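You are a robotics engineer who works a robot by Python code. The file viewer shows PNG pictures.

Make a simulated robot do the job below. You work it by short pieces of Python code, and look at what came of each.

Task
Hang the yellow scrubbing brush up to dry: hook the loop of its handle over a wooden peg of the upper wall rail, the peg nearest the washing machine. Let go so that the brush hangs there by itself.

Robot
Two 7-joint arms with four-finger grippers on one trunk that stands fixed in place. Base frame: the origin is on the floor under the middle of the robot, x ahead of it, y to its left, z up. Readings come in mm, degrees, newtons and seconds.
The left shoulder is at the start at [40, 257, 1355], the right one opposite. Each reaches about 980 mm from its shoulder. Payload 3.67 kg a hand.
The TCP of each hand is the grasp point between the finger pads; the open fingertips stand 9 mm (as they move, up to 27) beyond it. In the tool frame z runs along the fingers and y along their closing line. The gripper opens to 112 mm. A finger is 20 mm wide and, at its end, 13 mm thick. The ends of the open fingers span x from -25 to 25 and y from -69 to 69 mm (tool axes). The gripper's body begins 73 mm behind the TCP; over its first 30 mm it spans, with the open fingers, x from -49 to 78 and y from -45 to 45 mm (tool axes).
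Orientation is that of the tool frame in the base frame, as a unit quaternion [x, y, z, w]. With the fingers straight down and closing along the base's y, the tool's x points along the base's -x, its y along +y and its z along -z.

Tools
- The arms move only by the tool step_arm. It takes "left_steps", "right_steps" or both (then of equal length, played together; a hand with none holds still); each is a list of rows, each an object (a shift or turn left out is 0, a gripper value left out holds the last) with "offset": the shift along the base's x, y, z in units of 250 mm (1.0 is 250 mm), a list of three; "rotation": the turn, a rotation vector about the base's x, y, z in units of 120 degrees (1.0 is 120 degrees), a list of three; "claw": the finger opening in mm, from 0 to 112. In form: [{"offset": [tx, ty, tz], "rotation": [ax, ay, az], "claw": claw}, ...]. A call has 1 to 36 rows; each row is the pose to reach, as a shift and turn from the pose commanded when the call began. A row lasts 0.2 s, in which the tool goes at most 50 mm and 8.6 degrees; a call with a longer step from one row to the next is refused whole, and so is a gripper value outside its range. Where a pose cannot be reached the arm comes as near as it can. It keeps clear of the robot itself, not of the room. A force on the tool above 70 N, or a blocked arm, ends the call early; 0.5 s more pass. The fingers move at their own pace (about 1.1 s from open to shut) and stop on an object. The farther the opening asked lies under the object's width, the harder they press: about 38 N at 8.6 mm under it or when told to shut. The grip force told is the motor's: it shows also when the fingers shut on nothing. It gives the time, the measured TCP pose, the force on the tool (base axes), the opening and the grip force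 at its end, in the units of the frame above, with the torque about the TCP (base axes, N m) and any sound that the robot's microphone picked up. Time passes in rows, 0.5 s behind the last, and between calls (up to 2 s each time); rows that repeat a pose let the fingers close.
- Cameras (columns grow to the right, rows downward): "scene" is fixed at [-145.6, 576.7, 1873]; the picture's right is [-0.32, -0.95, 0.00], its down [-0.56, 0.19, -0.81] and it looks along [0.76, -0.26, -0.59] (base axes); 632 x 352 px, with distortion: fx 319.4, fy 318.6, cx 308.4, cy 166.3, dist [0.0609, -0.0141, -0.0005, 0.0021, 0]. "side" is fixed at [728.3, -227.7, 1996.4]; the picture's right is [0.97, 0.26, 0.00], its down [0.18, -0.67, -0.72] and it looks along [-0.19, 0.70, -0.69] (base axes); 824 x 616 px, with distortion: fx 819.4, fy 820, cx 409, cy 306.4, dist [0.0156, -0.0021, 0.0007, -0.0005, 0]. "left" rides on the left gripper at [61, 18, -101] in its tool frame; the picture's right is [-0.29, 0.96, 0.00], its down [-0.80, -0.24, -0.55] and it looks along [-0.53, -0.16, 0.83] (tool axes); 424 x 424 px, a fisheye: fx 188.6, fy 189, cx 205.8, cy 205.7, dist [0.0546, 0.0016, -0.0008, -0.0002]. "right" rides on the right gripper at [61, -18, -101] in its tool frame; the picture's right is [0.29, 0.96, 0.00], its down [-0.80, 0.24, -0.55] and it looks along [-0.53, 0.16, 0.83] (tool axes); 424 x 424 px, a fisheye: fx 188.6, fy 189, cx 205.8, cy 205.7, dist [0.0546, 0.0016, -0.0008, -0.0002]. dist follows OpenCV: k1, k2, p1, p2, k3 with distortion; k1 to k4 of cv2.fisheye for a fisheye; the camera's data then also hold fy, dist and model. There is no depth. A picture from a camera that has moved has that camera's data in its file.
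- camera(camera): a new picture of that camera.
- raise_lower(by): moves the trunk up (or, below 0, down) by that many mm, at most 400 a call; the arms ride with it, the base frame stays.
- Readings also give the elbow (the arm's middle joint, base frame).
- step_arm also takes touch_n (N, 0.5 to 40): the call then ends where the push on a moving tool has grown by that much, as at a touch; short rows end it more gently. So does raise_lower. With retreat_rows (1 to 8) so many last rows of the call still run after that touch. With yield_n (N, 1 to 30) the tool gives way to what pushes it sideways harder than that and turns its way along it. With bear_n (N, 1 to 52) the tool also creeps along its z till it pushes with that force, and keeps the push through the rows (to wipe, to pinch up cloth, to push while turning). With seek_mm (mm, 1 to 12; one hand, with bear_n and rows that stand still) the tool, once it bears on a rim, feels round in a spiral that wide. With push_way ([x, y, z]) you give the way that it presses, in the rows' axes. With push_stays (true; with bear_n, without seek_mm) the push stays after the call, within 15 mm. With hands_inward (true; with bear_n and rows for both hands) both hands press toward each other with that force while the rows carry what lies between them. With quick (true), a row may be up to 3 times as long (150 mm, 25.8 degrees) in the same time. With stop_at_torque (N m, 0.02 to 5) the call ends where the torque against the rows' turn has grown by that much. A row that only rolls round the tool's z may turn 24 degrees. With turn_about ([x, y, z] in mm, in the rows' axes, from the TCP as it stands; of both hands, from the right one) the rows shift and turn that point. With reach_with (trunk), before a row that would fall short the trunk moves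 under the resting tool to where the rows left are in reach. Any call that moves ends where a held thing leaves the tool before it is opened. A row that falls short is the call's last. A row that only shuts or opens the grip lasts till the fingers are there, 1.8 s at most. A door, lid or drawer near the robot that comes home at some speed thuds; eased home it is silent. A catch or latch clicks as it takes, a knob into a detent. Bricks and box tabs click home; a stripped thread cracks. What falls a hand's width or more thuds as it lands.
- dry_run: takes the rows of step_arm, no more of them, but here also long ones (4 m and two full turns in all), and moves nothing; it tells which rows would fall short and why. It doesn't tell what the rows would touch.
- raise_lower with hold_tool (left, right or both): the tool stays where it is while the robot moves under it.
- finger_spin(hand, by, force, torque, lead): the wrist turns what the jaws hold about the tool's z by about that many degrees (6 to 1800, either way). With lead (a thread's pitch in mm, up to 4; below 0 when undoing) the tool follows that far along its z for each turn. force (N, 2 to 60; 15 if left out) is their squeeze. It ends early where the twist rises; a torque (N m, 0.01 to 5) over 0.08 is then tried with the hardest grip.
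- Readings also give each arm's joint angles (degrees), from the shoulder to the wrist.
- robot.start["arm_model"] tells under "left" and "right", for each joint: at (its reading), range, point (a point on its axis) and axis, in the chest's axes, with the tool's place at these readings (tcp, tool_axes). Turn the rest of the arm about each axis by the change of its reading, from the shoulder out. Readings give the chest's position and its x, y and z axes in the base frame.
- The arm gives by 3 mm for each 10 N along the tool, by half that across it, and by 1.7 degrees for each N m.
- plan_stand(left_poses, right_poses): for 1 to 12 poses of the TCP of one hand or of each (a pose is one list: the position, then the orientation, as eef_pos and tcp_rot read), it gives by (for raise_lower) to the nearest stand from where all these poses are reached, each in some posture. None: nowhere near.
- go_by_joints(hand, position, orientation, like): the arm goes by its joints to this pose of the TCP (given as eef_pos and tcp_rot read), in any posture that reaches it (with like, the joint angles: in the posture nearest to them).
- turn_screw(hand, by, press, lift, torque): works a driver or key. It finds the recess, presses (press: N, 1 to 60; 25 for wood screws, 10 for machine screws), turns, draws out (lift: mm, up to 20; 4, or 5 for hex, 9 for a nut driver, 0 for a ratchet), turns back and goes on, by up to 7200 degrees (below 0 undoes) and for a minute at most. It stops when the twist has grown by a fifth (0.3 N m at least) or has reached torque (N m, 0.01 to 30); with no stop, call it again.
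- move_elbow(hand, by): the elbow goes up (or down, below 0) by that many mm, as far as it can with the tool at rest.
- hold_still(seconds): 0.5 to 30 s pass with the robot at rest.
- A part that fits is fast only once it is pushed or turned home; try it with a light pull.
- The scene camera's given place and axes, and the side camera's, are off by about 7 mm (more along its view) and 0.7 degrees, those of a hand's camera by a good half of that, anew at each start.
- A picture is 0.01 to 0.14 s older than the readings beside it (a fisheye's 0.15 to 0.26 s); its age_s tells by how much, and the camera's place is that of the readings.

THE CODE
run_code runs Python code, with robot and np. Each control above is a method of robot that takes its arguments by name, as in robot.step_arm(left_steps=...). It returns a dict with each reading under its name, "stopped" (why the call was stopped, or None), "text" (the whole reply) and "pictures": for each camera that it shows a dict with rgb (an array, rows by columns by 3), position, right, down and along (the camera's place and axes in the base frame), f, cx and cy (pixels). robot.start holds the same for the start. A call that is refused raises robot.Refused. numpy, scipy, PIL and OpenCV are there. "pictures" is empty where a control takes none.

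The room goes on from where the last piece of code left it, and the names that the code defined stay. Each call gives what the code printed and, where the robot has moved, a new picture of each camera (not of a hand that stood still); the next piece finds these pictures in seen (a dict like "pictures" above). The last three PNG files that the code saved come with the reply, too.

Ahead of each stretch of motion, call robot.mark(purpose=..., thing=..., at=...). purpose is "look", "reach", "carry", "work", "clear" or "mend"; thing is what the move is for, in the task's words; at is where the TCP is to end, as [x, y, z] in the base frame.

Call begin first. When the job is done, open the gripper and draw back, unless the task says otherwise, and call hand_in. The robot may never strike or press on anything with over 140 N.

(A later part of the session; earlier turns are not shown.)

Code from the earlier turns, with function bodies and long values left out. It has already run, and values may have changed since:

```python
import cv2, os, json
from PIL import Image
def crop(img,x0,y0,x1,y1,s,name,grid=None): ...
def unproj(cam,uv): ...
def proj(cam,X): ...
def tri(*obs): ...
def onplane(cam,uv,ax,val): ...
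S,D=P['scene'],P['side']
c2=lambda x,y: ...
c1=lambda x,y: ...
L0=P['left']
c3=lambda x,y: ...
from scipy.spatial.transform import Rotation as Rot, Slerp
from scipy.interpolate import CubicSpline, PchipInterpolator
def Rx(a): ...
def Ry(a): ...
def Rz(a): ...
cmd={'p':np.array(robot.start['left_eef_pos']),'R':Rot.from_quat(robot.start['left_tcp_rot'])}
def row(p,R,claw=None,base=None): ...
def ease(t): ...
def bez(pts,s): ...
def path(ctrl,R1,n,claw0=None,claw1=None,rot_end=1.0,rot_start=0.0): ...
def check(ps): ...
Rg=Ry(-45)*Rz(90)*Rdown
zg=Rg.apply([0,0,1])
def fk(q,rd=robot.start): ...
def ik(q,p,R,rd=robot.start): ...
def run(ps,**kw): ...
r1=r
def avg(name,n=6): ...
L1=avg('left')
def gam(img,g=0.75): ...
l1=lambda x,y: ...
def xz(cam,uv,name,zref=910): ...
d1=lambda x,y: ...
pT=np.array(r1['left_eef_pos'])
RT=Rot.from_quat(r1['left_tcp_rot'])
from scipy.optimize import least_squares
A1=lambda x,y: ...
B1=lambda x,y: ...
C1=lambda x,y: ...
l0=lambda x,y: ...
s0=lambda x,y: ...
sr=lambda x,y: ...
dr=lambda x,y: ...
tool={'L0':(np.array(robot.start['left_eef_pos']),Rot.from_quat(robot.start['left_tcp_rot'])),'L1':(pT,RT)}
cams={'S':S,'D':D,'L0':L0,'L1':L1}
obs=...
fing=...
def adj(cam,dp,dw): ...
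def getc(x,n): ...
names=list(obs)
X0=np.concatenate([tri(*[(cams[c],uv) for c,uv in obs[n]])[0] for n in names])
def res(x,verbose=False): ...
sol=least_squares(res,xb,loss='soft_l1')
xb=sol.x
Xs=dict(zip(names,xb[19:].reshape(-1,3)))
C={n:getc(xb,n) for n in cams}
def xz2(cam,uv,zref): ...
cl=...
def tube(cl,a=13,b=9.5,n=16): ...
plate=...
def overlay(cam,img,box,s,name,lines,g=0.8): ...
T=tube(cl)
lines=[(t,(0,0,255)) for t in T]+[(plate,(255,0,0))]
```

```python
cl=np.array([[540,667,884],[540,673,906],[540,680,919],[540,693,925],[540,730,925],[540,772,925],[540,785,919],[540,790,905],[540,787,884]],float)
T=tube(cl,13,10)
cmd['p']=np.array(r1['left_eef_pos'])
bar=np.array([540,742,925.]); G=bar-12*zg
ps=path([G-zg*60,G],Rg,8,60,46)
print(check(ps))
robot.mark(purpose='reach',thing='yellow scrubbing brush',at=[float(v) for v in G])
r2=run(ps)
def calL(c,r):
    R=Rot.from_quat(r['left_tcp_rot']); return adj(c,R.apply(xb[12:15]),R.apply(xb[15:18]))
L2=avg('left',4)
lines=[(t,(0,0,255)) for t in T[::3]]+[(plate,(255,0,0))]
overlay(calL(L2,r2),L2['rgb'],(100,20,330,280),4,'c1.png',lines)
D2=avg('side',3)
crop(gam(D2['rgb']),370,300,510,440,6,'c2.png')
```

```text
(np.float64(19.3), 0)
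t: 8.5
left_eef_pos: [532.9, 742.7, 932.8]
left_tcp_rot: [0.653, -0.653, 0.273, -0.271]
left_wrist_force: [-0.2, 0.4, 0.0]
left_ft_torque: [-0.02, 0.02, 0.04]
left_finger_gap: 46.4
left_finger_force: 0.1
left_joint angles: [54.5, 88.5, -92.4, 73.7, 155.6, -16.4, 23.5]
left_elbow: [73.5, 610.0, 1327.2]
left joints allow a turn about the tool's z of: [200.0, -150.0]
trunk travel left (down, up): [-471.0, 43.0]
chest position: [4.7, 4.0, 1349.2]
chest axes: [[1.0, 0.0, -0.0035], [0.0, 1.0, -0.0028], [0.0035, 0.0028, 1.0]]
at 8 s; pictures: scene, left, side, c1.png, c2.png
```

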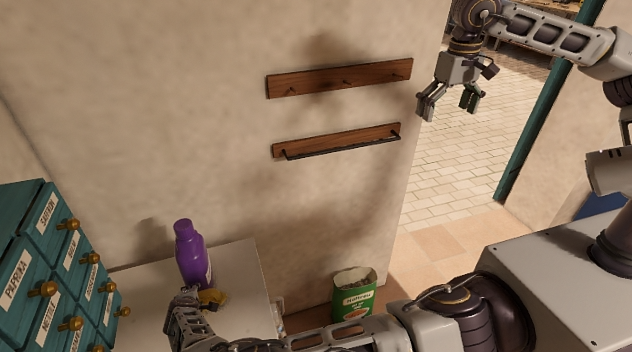

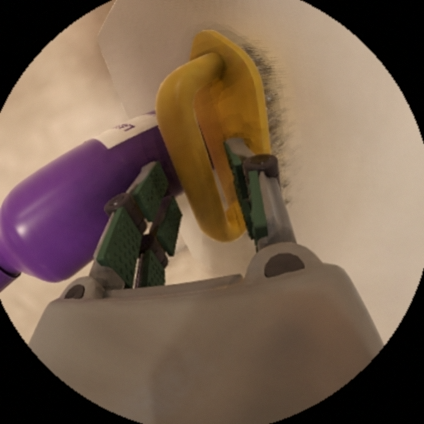

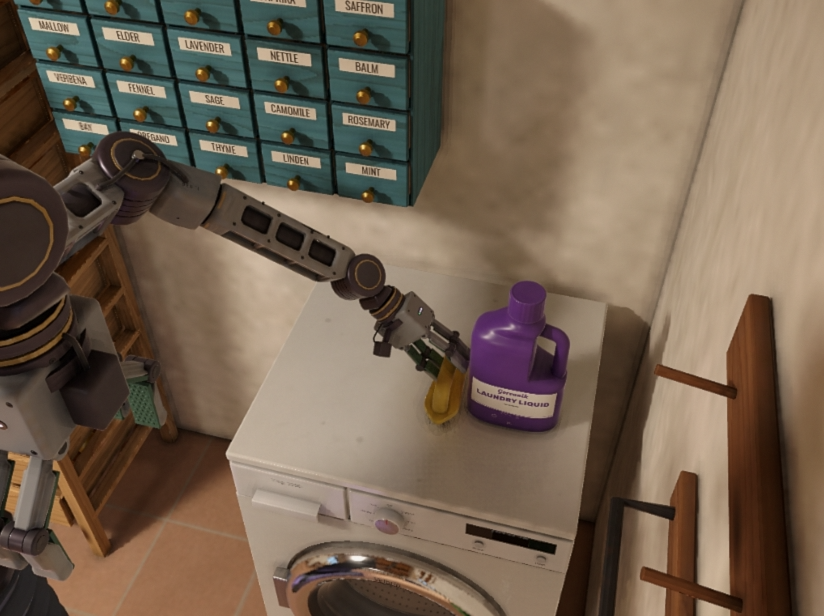

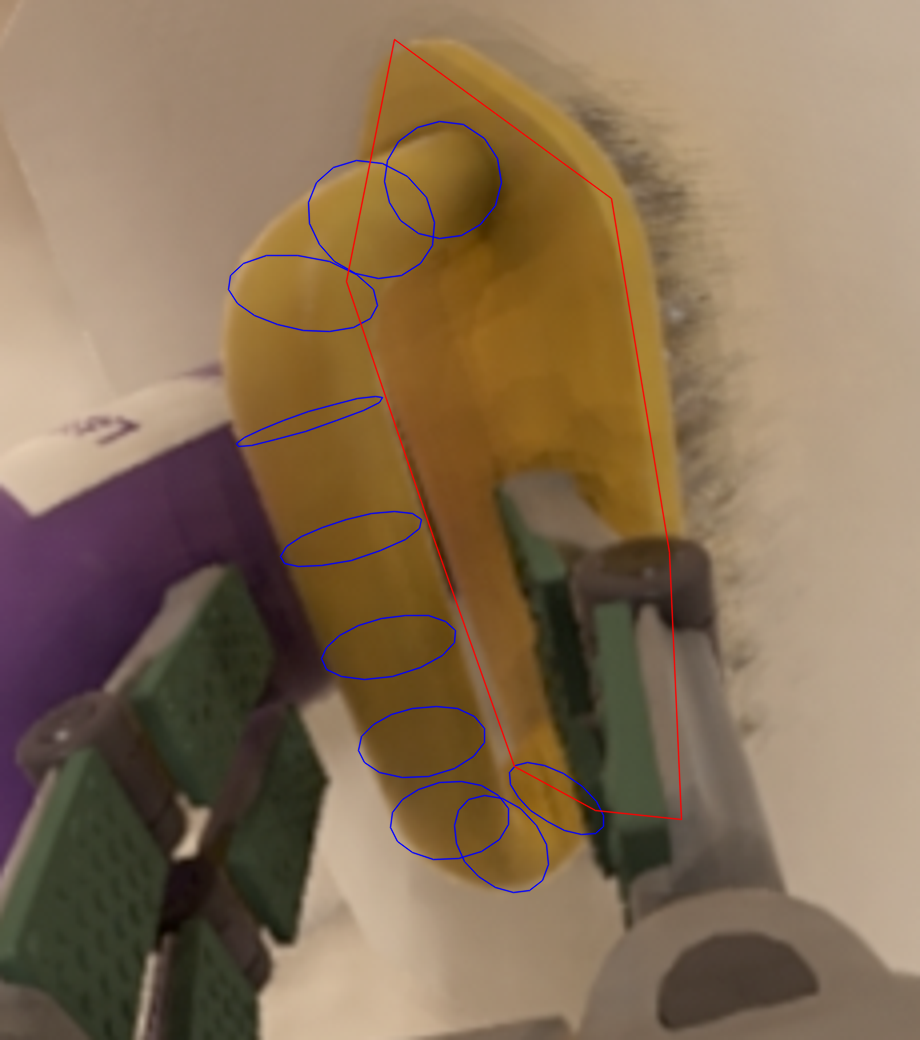

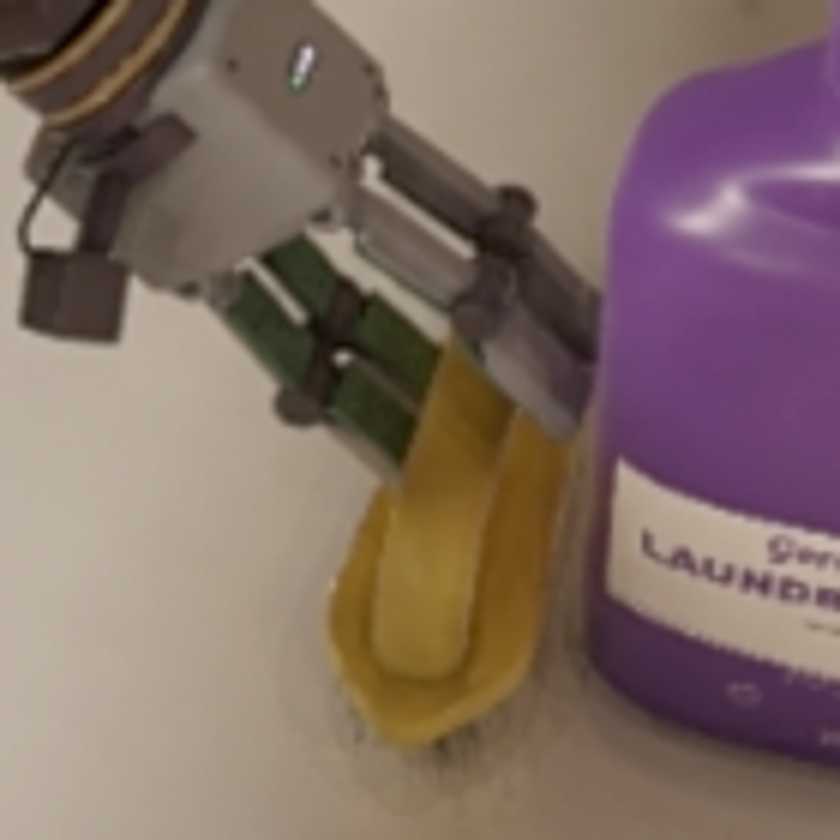

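```python
r3=run([(cmd['p'],cmd['R'],13)])
L3=avg('left',4)
overlay(calL(L3,r3),L3['rgb'],(100,20,330,280),4,'c1.png',lines)
```

```text
t: 9.0
left_eef_pos: [534.0, 742.5, 932.0]
left_tcp_rot: [-0.652, 0.654, -0.274, 0.269]
left_wrist_force: [-0.6, 1.0, -0.4]
left_mean force: [0.05, -0.11, -0.11]
left_ft_torque: [-0.02, -0.01, 0.02]
left_finger_gap: 22.6
left_finger_force: 33.1
left_joint angles: [54.6, 88.3, -92.4, 73.4, 155.6, -16.6, 23.6]
left_elbow: [73.9, 606.5, 1324.0]
left joints allow a turn about the tool's z of: [200.0, -150.0]
trunk travel left (down, up): [-471.0, 43.0]
chest position: [4.9, 4.1, 1349.2]
chest axes: [[1.0, 0.0, -0.0036], [0.0, 1.0, -0.0029], [0.0036, 0.0029, 1.0]]
at 9 s; pictures: scene, left, side, c1.png
```

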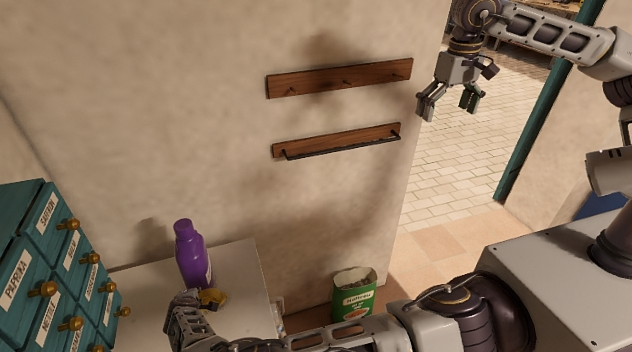

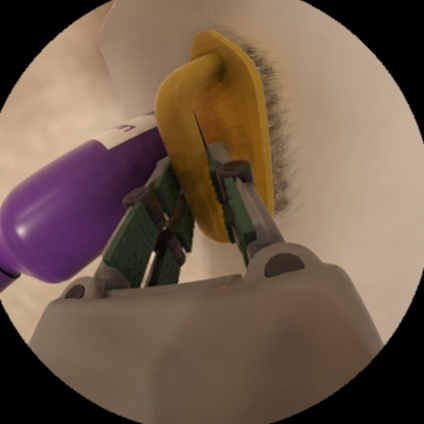

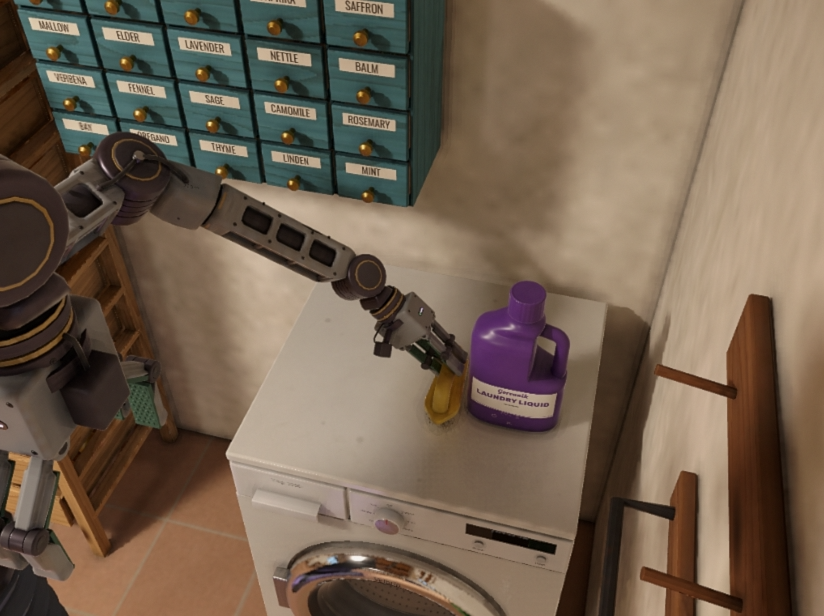

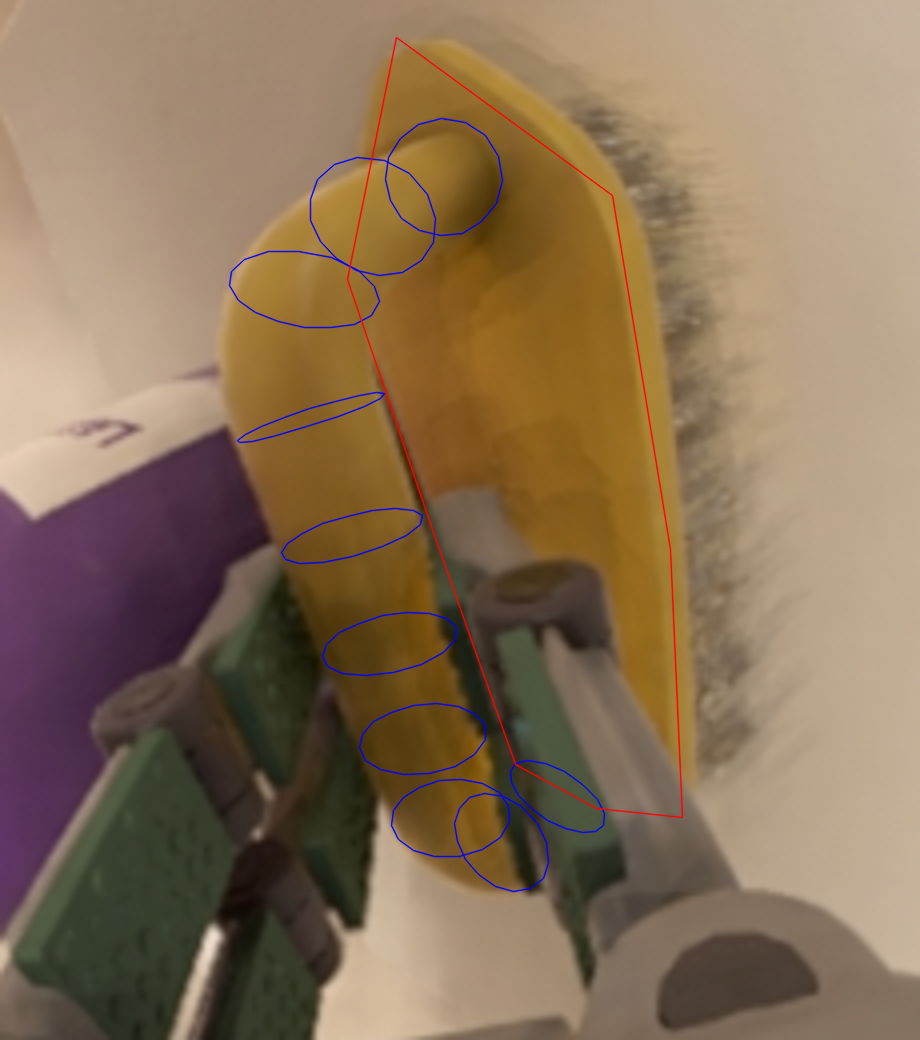

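```python
p3=np.array(r3['left_eef_pos']); R3=Rot.from_quat(r3['left_tcp_rot'])
toT=lambda X:R3.inv().apply(np.array(X,float).reshape(-1,3)-p3)
Tt=toT(T).reshape(T.shape); plate_t=toT(plate)
bris=plate.copy(); bris[:,2]=850; bris_t=toT(bris)
pin_t=toT([540,699,899.5])[0]
pb,pt=Xs['p1b'],Xs['p1t']; pdir=(pb-pt)/np.linalg.norm(pb-pt)
pegat=lambda x:pt+pdir*(x-pt[0])/pdir[0]
Rh=Rx(-65)*Rg
pre_h=np.array([752,pt[1],pt[2]+1])-Rh.apply(pin_t)
end_h=pegat(843)-Rh.apply(pin_t)
print(pre_h,end_h,pin_t)
ps=path([cmd['p']+[-55,5,130],[470,540,1200],pre_h+[-120,0,0],pre_h],Rh,27,rot_start=0.15,rot_end=0.95)
print(check(ps))
q=np.array(r3['left_joint angles'])
allp=np.vstack([Tt.reshape(-1,3),plate_t,bris_t,[[x,y,z] for x in(-25,25) for y in(-30,30) for z in (-30,26)],[[x,y,z] for x in(-49,78) for y in(-45,45) for z in (-73,-140)]])
lo,hi=np.array([584,678,850]),np.array([750,782,1140])
for i,(p,R,c) in enumerate(ps):
    W=p+R.apply(allp); d=np.linalg.norm(np.maximum(0,np.maximum(lo-W,W-hi)),axis=1).min()
    q,e=ik(q,p,R,r3); x,Q,pts,axs=fk(q,r3)
    if i%2==0: print(i,p.round(),'bottle',round(d),'zmin',round(W[:,2].min()),'ymax',round(W[:,1].max()),'wrist',pts[5].round(),'elbow',pts[3].round(),q.round())
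print(robot.dry_run(left_steps=[row(*x) for x in ps]+[row(end_h,Rh)])['text'])
```

```text
[ 745.85603265  351.43315195 1433.3612282 ] [ 836.85603265  350.79539889 1427.82625739] [43.2899005  18.815181   27.50406296]
(np.float64(49.6), np.float64(4.5))
0 [531. 742. 936.] bottle 14 zmin 853 ymax 803 wrist [ 374.  742. 1092.] elbow [  75.  608. 1323.] [ 55.  88. -93.  73. 154. -17.  26.]
2 [524. 741. 951.] bottle 20 zmin 869 ymax 802 wrist [ 368.  741. 1108.] elbow [  63.  610. 1333.] [ 56.  91. -92.  76. 149. -17.  30.]
4 [514. 734. 981.] bottle 30 zmin 899 ymax 795 wrist [ 358.  735. 1138.] elbow [  41.  611. 1349.] [ 56.  95. -90.  82. 140. -18.  39.]
6 [ 505.  714. 1023.] bottle 40 zmin 938 ymax 772 wrist [ 348.  723. 1179.] elbow [  15.  609. 1370.] [ 55. 100. -85.  89. 133. -21.  48.]
8 [ 501.  677. 1075.] bottle 44 zmin 985 ymax 746 wrist [ 344.  701. 1230.] elbow [ -10.  605. 1392.] [ 54. 106. -79.  96. 130. -25.  58.]
10 [ 506.  625. 1137.] bottle 47 zmin 1042 ymax 708 wrist [ 350.  668. 1288.] elbow [ -26.  600. 1410.] [ 54. 110. -72. 103. 129. -30.  70.]
12 [ 525.  562. 1205.] bottle 91 zmin 1105 ymax 660 wrist [ 368.  626. 1348.] elbow [ -26.  598. 1417.] [ 53. 110. -63. 108. 128. -35.  83.]
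14 [ 556.  497. 1273.] bottle 169 zmin 1171 ymax 610 wrist [ 400.  583. 1404.] elbow [  -1.  604. 1406.] [ 53. 105. -51. 109. 126. -40.  99.]
16 [ 597.  439. 1334.] bottle 253 zmin 1233 ymax 563 wrist [ 441.  544. 1451.] elbow [  53.  610. 1370.] [ 53.  94. -41. 106. 119. -47. 115.]
18 [ 642.  395. 1382.] bottle 319 zmin 1283 ymax 527 wrist [ 485.  516. 1482.] elbow [ 125.  600. 1328.] [ 58.  79. -36. 100. 110. -53. 127.]
20 [ 683.  368. 1414.] bottle 349 zmin 1318 ymax 505 wrist [ 527.  500. 1498.] elbow [ 182.  578. 1309.] [ 64.  69. -37.  93. 106. -56. 132.]
22 [ 717.  355. 1429.] bottle 357 zmin 1337 ymax 494 wrist [ 560.  494. 1501.] elbow [ 218.  559. 1303.] [ 67.  62. -38.  87. 105. -56. 133.]
24 [ 738.  352. 1433.] bottle 357 zmin 1343 ymax 491 wrist [ 582.  494. 1500.] elbow [ 237.  546. 1301.] [ 69.  58. -38.  82. 105. -56. 132.]
26 [ 746.  351. 1433.] bottle 357 zmin 1344 ymax 491 wrist [ 589.  493. 1499.] elbow [ 244.  542. 1302.] [ 70.  57. -38.  80. 105. -56. 132.]
every row is in reach
at 9 s; pictures: scene, side
```

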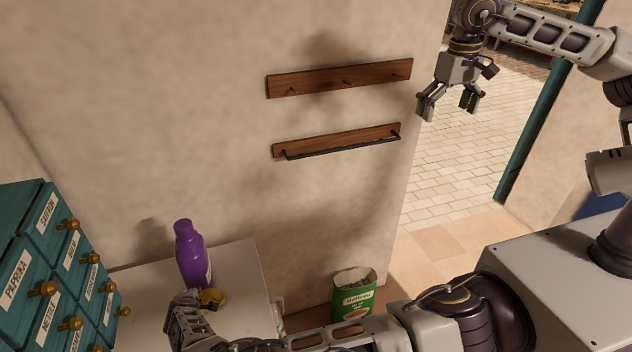

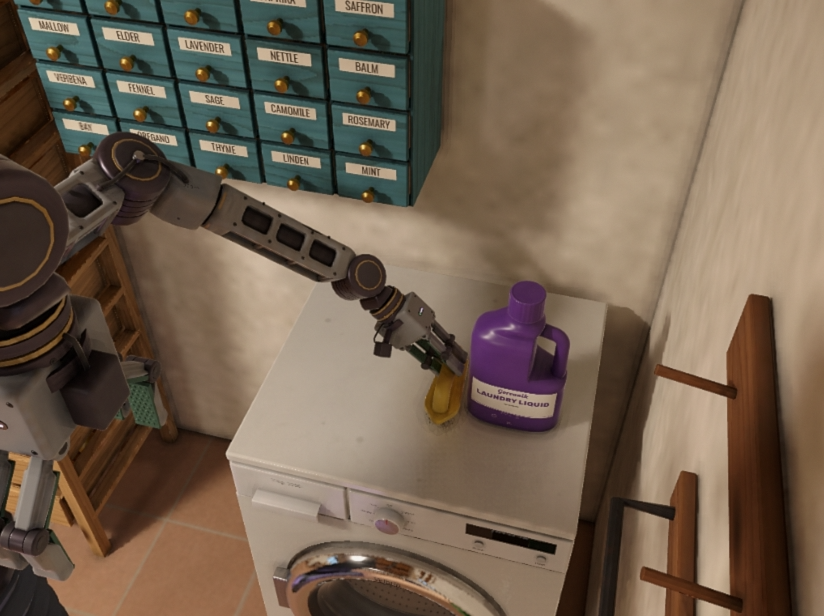

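```python
ps=path([cmd['p']+[-55,5,130],[470,540,1200],pre_h+[-120,0,0],pre_h],Rh,29,rot_start=0.15,rot_end=0.95)
robot.mark(purpose='carry',thing='yellow scrubbing brush',at=[float(v) for v in end_h])
r4=run(ps)
def brush_lines(r):
    p=np.array(r['left_eef_pos']); R=Rot.from_quat(r['left_tcp_rot'])
    return [(p+R.apply(t),(0,0,255)) for t in Tt[::3]]+[(p+R.apply(plate_t),(255,0,0)),(np.array([pb,pt]),(0,255,0))]
L4=avg('left',5); D4=avg('side',3); S4=avg('scene',5)
overlay(calL(L4,r4),L4['rgb'],(70,20,330,280),4,'c1.png',brush_lines(r4))
overlay(C['D'],D4['rgb'],(480,250,800,520),3,'c2.png',brush_lines(r4))
overlay(C['S'],S4['rgb'],(250,60,340,150),10,'c3.png',brush_lines(r4))
```

```text
t: 15.4
left_eef_pos: [745.6, 352.5, 1435.1]
left_tcp_rot: [0.697, -0.406, 0.579, 0.122]
left_wrist_force: [-0.8, -0.1, -1.4]
left_ft_torque: [0.07, 0.0, -0.02]
left_finger_gap: 22.6
left_finger_force: 33.1
left_joint angles: [70.7, 58.9, -40.5, 81.9, 106.9, -54.8, 131.6]
left_elbow: [235.5, 548.5, 1311.2]
left joints allow a turn about the tool's z of: [300.0, -40.0]
trunk travel left (down, up): [-471.0, 43.0]
chest position: [5.5, 2.4, 1352.3]
chest axes: [[1.0, 0.0, -0.0046], [0.0, 1.0, -0.002], [0.0046, 0.002, 1.0]]
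at 15 s; pictures: scene, left, side, c1.png, c2.png, c3.png
```

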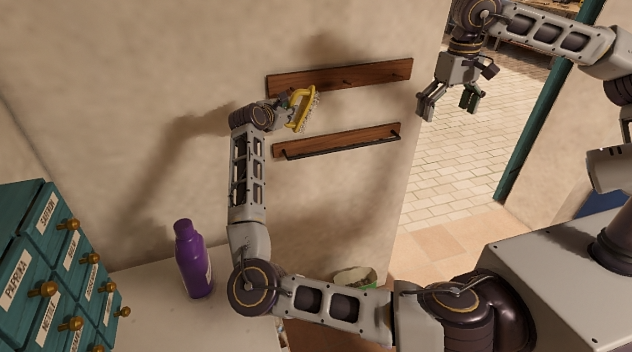

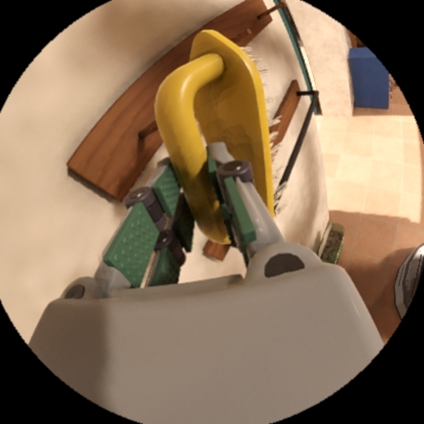

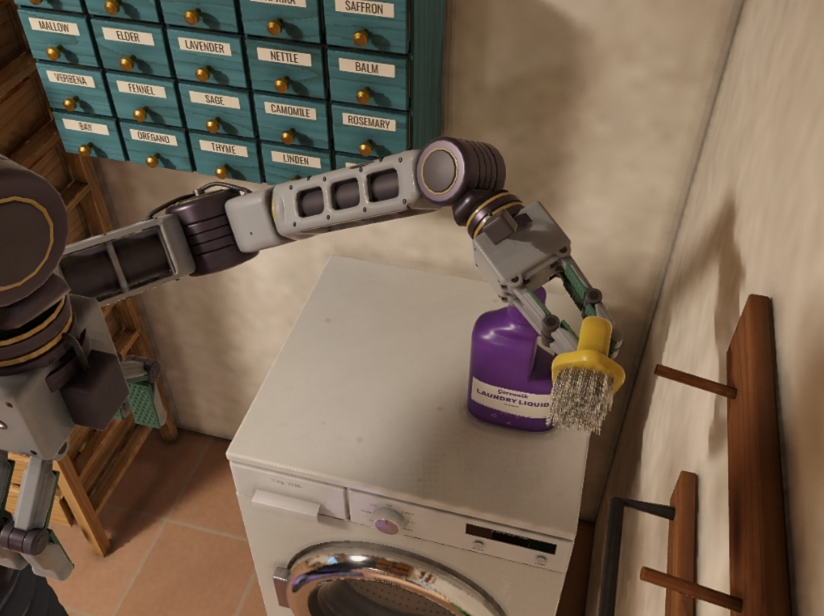

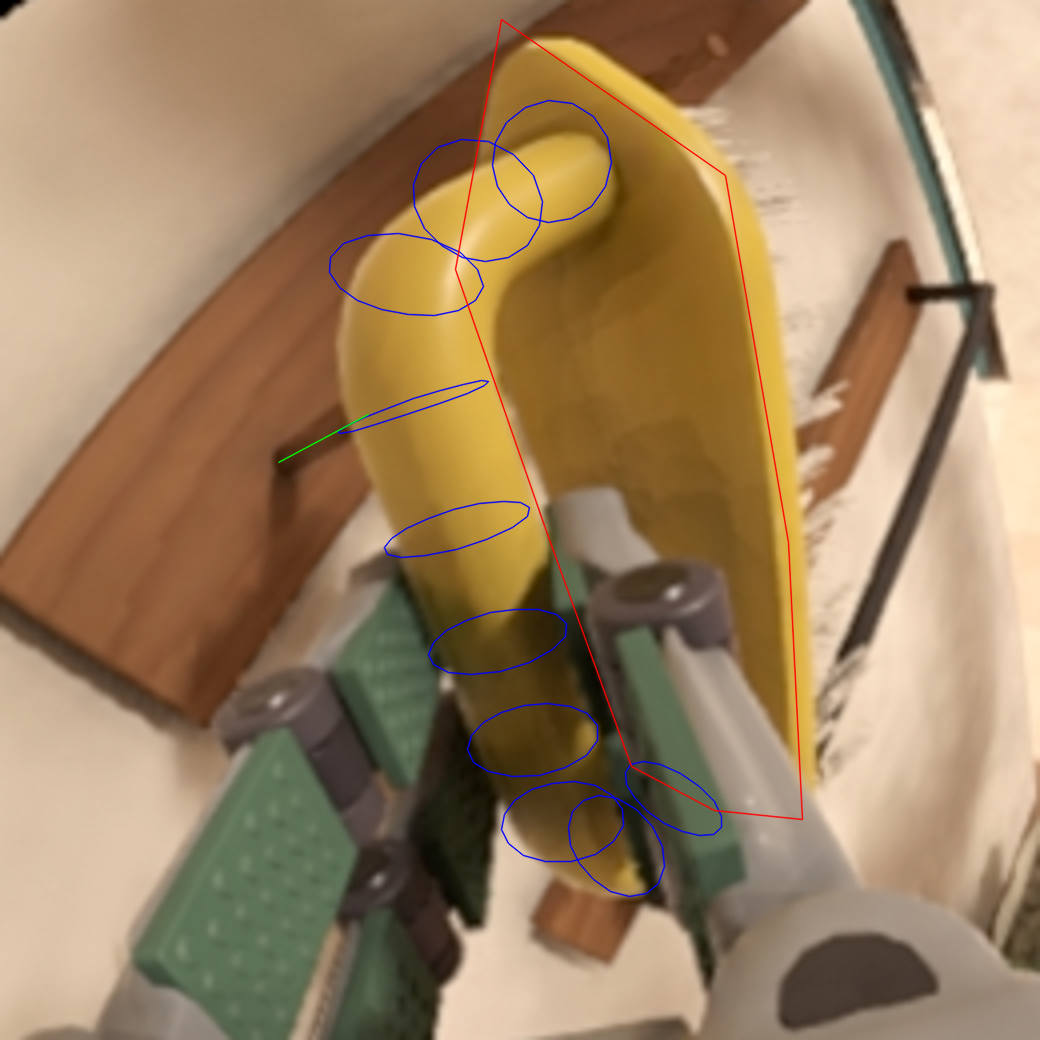

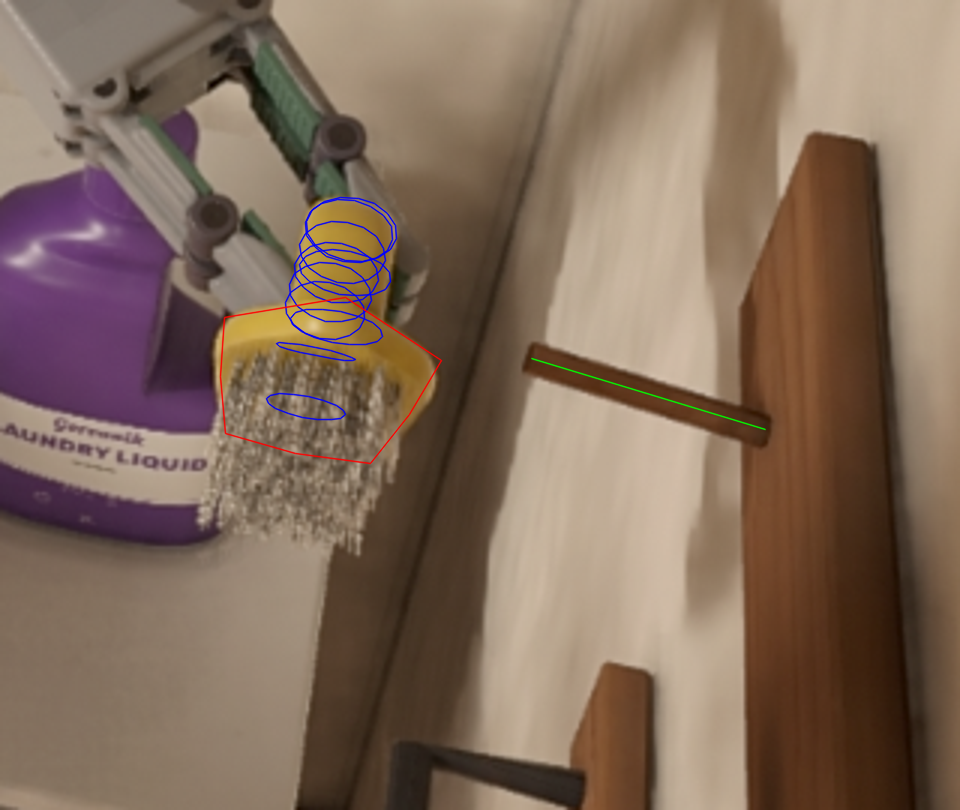

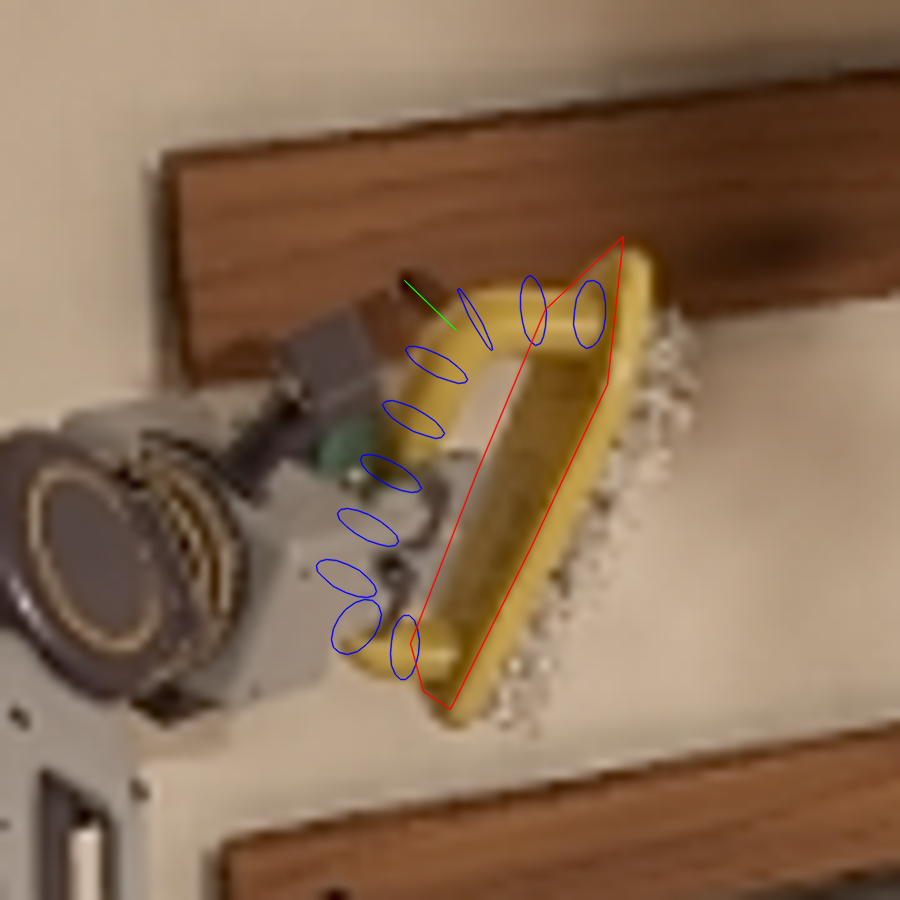

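```python
def camR(c): 
    U,_,Vt=np.linalg.svd(np.array([c['right'],c['down'],c['along']],float).T); return Rot.from_matrix(U@Vt)
R00=Rot.from_quat(robot.start['left_tcp_rot']); p00=np.array(robot.start['left_eef_pos'])
mR=R00.inv()*camR(L0); mp=R00.inv().apply(L0['position']-p00); print(mp)
def tcp_of(c):
    R=camR(c)*mR.inv(); return c['position']-R.apply(mp),R
for c,r in ((L1,r1),(L2,r2),(L3,r3),(L4,r4),(r4['pictures']['left'],r4)):
    p,R=tcp_of(c); print(p.round(1),r['left_eef_pos'],np.degrees((R*Rot.from_quat(r['left_tcp_rot']).inv()).as_rotvec()).round(2))
p4,R4=tcp_of(L4); print('vs cmd',(p4-cmd['p']).round(1),np.degrees((R4*cmd['R'].inv()).as_rotvec()).round(2))
def calC(c):
    p,R=tcp_of(c); return adj(c,R.apply(xb[12:15]),R.apply(xb[15:18]))
p3,R3=tcp_of(L3)
Tt=toT(T).reshape(T.shape); plate_t=toT(plate); pin_t=toT([540,699,899.5])[0]
def blines(c):
    p,R=tcp_of(c)
    return [(p+R.apply(t),(0,0,255)) for t in Tt[::3]]+[(p+R.apply(plate_t),(255,0,0)),(np.array([pb,pt]),(0,255,0)),(p+R.apply(pin_t)+np.array([[-15,0,0],[15,0,0]]),(255,0,255))]
overlay(calC(L4),L4['rgb'],(60,0,330,280),4,'c1.png',blines(L4)+[(np.array([Xs['railTL'],Xs['railBL']]),(0,255,0)),(np.array([Xs['p2b'],Xs['p2t']]),(0,255,0))])
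overlay(C['D'],D4['rgb'],(480,250,800,520),3,'c2.png',blines(L4))
overlay(C['S'],S4['rgb'],(250,60,340,150),10,'c3.png',blines(L4))
```

```text
[  60.6978784    15.5        -101.12159788]
Traceback (most recent call last):
  File "code17", line 8, in <module>
    for c,r in ((L1,r1),(L2,r2),(L3,r3),(L4,r4),(r4['pictures']['left'],r4)):
                                                 ~~~~~~~~~~~~~~^^^^^^^^
KeyError: 'left'
at 15 s; pictures: none, as the robot has not moved
```

```python
mp=np.array([61,18,-101.])
for c,r in ((L0,robot.start),(L1,r1),(L2,r2),(L3,r3),(L4,r4),(seen['left'],r4)):
    p,R=tcp_of(c); print(p.round(1),r['left_eef_pos'],(p-r['left_eef_pos']).round(1),np.degrees((R*Rot.from_quat(r['left_tcp_rot']).inv()).as_rotvec()).round(2))
p4,R4=tcp_of(L4); print('vs cmd',(p4-cmd['p']).round(1),np.degrees((R4*cmd['R'].inv()).as_rotvec()).round(2))
def calC(c):
    p,R=tcp_of(c); return adj(c,R.apply(xb[12:15]),R.apply(xb[15:18]))
p3,R3=tcp_of(L3)
Tt=toT(T).reshape(T.shape); plate_t=toT(plate); pin_t=toT([540,699,899.5])[0]
def blines(c):
    p,R=tcp_of(c)
    return [(p+R.apply(t),(0,0,255)) for t in Tt[::3]]+[(p+R.apply(plate_t),(255,0,0)),(np.array([pb,pt]),(0,255,0)),(p+R.apply(pin_t)+np.array([[-15,0,0],[15,0,0]]),(255,0,255))]
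overlay(calC(L4),L4['rgb'],(60,0,330,280),4,'c1.png',blines(L4)+[(np.array([Xs['railTL'],Xs['railBL']]),(0,255,0)),(np.array([Xs['p2b'],Xs['p2t']]),(0,255,0))])
overlay(C['D'],D4['rgb'],(480,250,800,520),3,'c2.png',blines(L4))
overlay(C['S'],S4['rgb'],(250,60,340,150),10,'c3.png',blines(L4))
```

```text
[ 488.2  524.1 1529.1] [487.9, 526.6, 1529.0] [ 0.3 -2.5  0.1] [ 0. -0.  0.]
[453.1 729.6 995.2] [452.8, 731.5, 997.0] [ 0.3 -1.9 -1.8] [ 0.26 -0.05 -0.05]
[532.  741.2 931.3] [532.9, 742.7, 932.8] [-0.9 -1.5 -1.5] [ 0.06  0.07 -0.07]
[532.2 741.6 931.6] [534.0, 742.5, 932.0] [-1.8 -0.9 -0.4] [0.16 0.05 0.18]
[ 745.7  349.9 1431.9] [745.6, 352.5, 1435.1] [ 0.1 -2.6 -3.2] [ 0.23  0.02 -0.2 ]
[ 745.7  349.9 1431.9] [745.6, 352.5, 1435.1] [ 0.1 -2.6 -3.2] [ 0.23  0.02 -0.2 ]
vs cmd [-0.1 -1.5 -1.5] [ 0.34  0.03 -0.15]
at 15 s; pictures: c1.png, c2.png, c3.png
```

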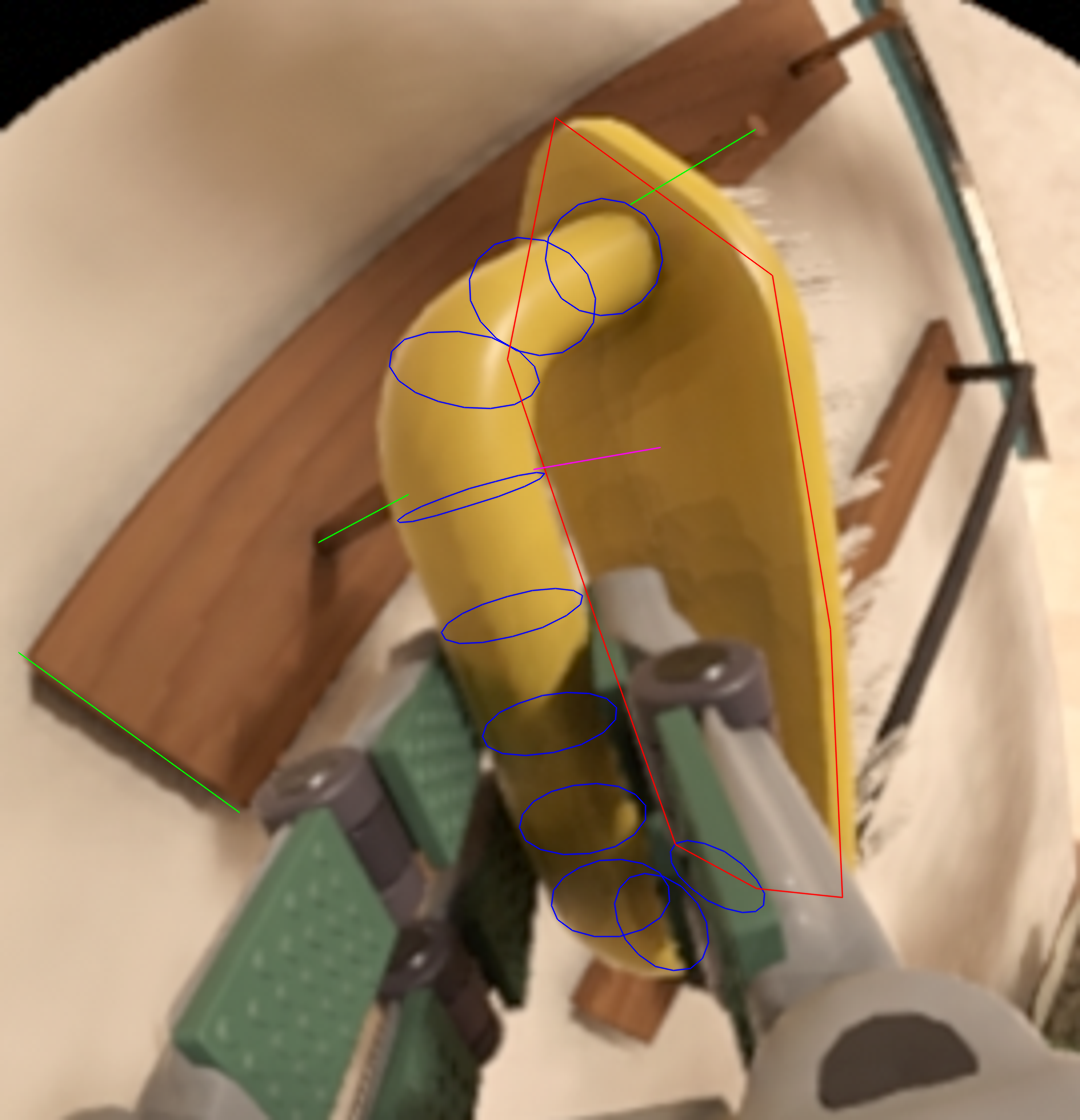

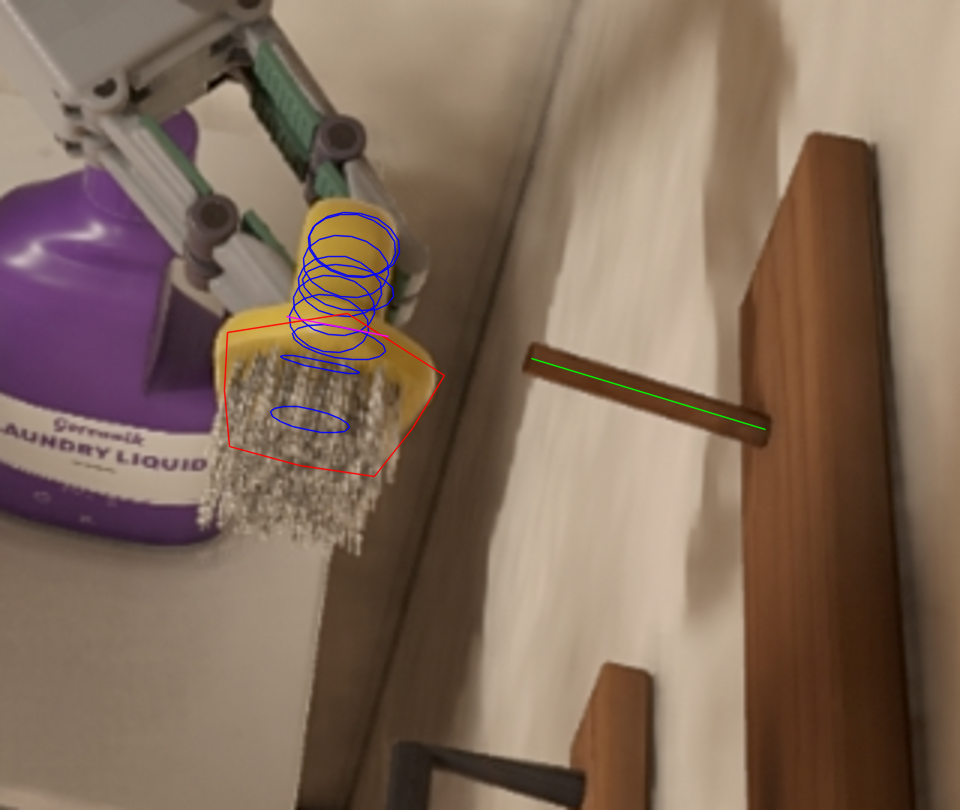

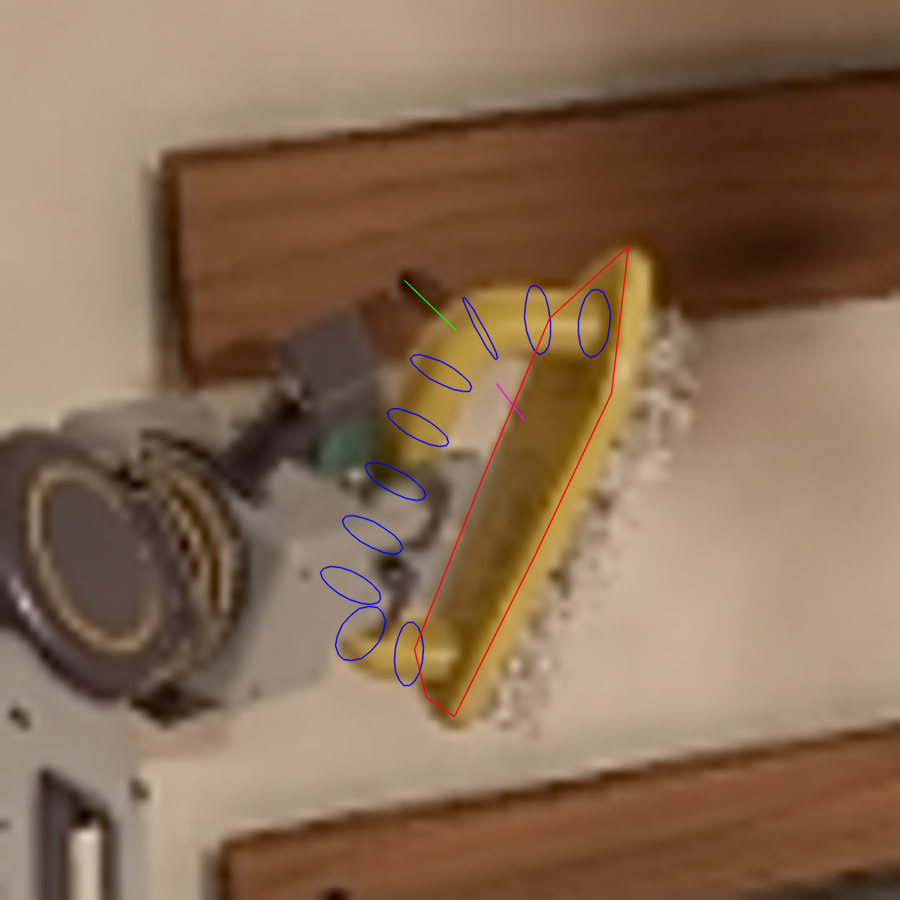

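```python
p0=cmd['p'].copy()
tgt=np.array([p0[0]+93,p0[1]-0.8,p0[2]-5.5])
ps=[(p0+(tgt-p0)*s,Rh,None) for s in np.linspace(0,1,20)[1:]]
ps+=[(tgt+[0,0,-2],Rh,None),(tgt+[0,0,-4],Rh,None)]
robot.mark(purpose='carry',thing='yellow scrubbing brush',at=[float(v) for v in tgt+[0,0,-11]])
r5=run(ps,touch_n=4)
L5=avg('left',5); D5=avg('side',3); S5=avg('scene',5)
overlay(calC(L5),L5['rgb'],(100,20,300,220),5,'c1.png',[(np.array([pb,pt]),(0,255,0))])
overlay(C['D'],D5['rgb'],(600,270,800,480),5,'c2.png',[])
overlay(C['S'],S5['rgb'],(250,60,340,150),10,'c3.png',[])
```

```text
t: 20.0
left_eef_pos: [840.0, 351.5, 1424.7]
left_tcp_rot: [0.697, -0.406, 0.579, 0.122]
left_wrist_force: [-0.3, 1.0, -1.8]
left_ft_torque: [0.05, -0.03, -0.01]
left_finger_gap: 22.6
left_finger_force: 32.8
left_joint angles: [79.1, 42.8, -42.0, 56.8, 103.4, -59.1, 120.1]
left_elbow: [314.9, 477.8, 1325.7]
left joints allow a turn about the tool's z of: [290.0, -50.0]
trunk travel left (down, up): [-471.0, 43.0]
chest position: [6.6, 2.4, 1353.4]
chest axes: [[1.0, 0.0, -0.005], [0.0, 1.0, -0.0019], [0.005, 0.0019, 1.0]]
at 20 s; pictures: scene, left, side, c1.png, c2.png, c3.png
```

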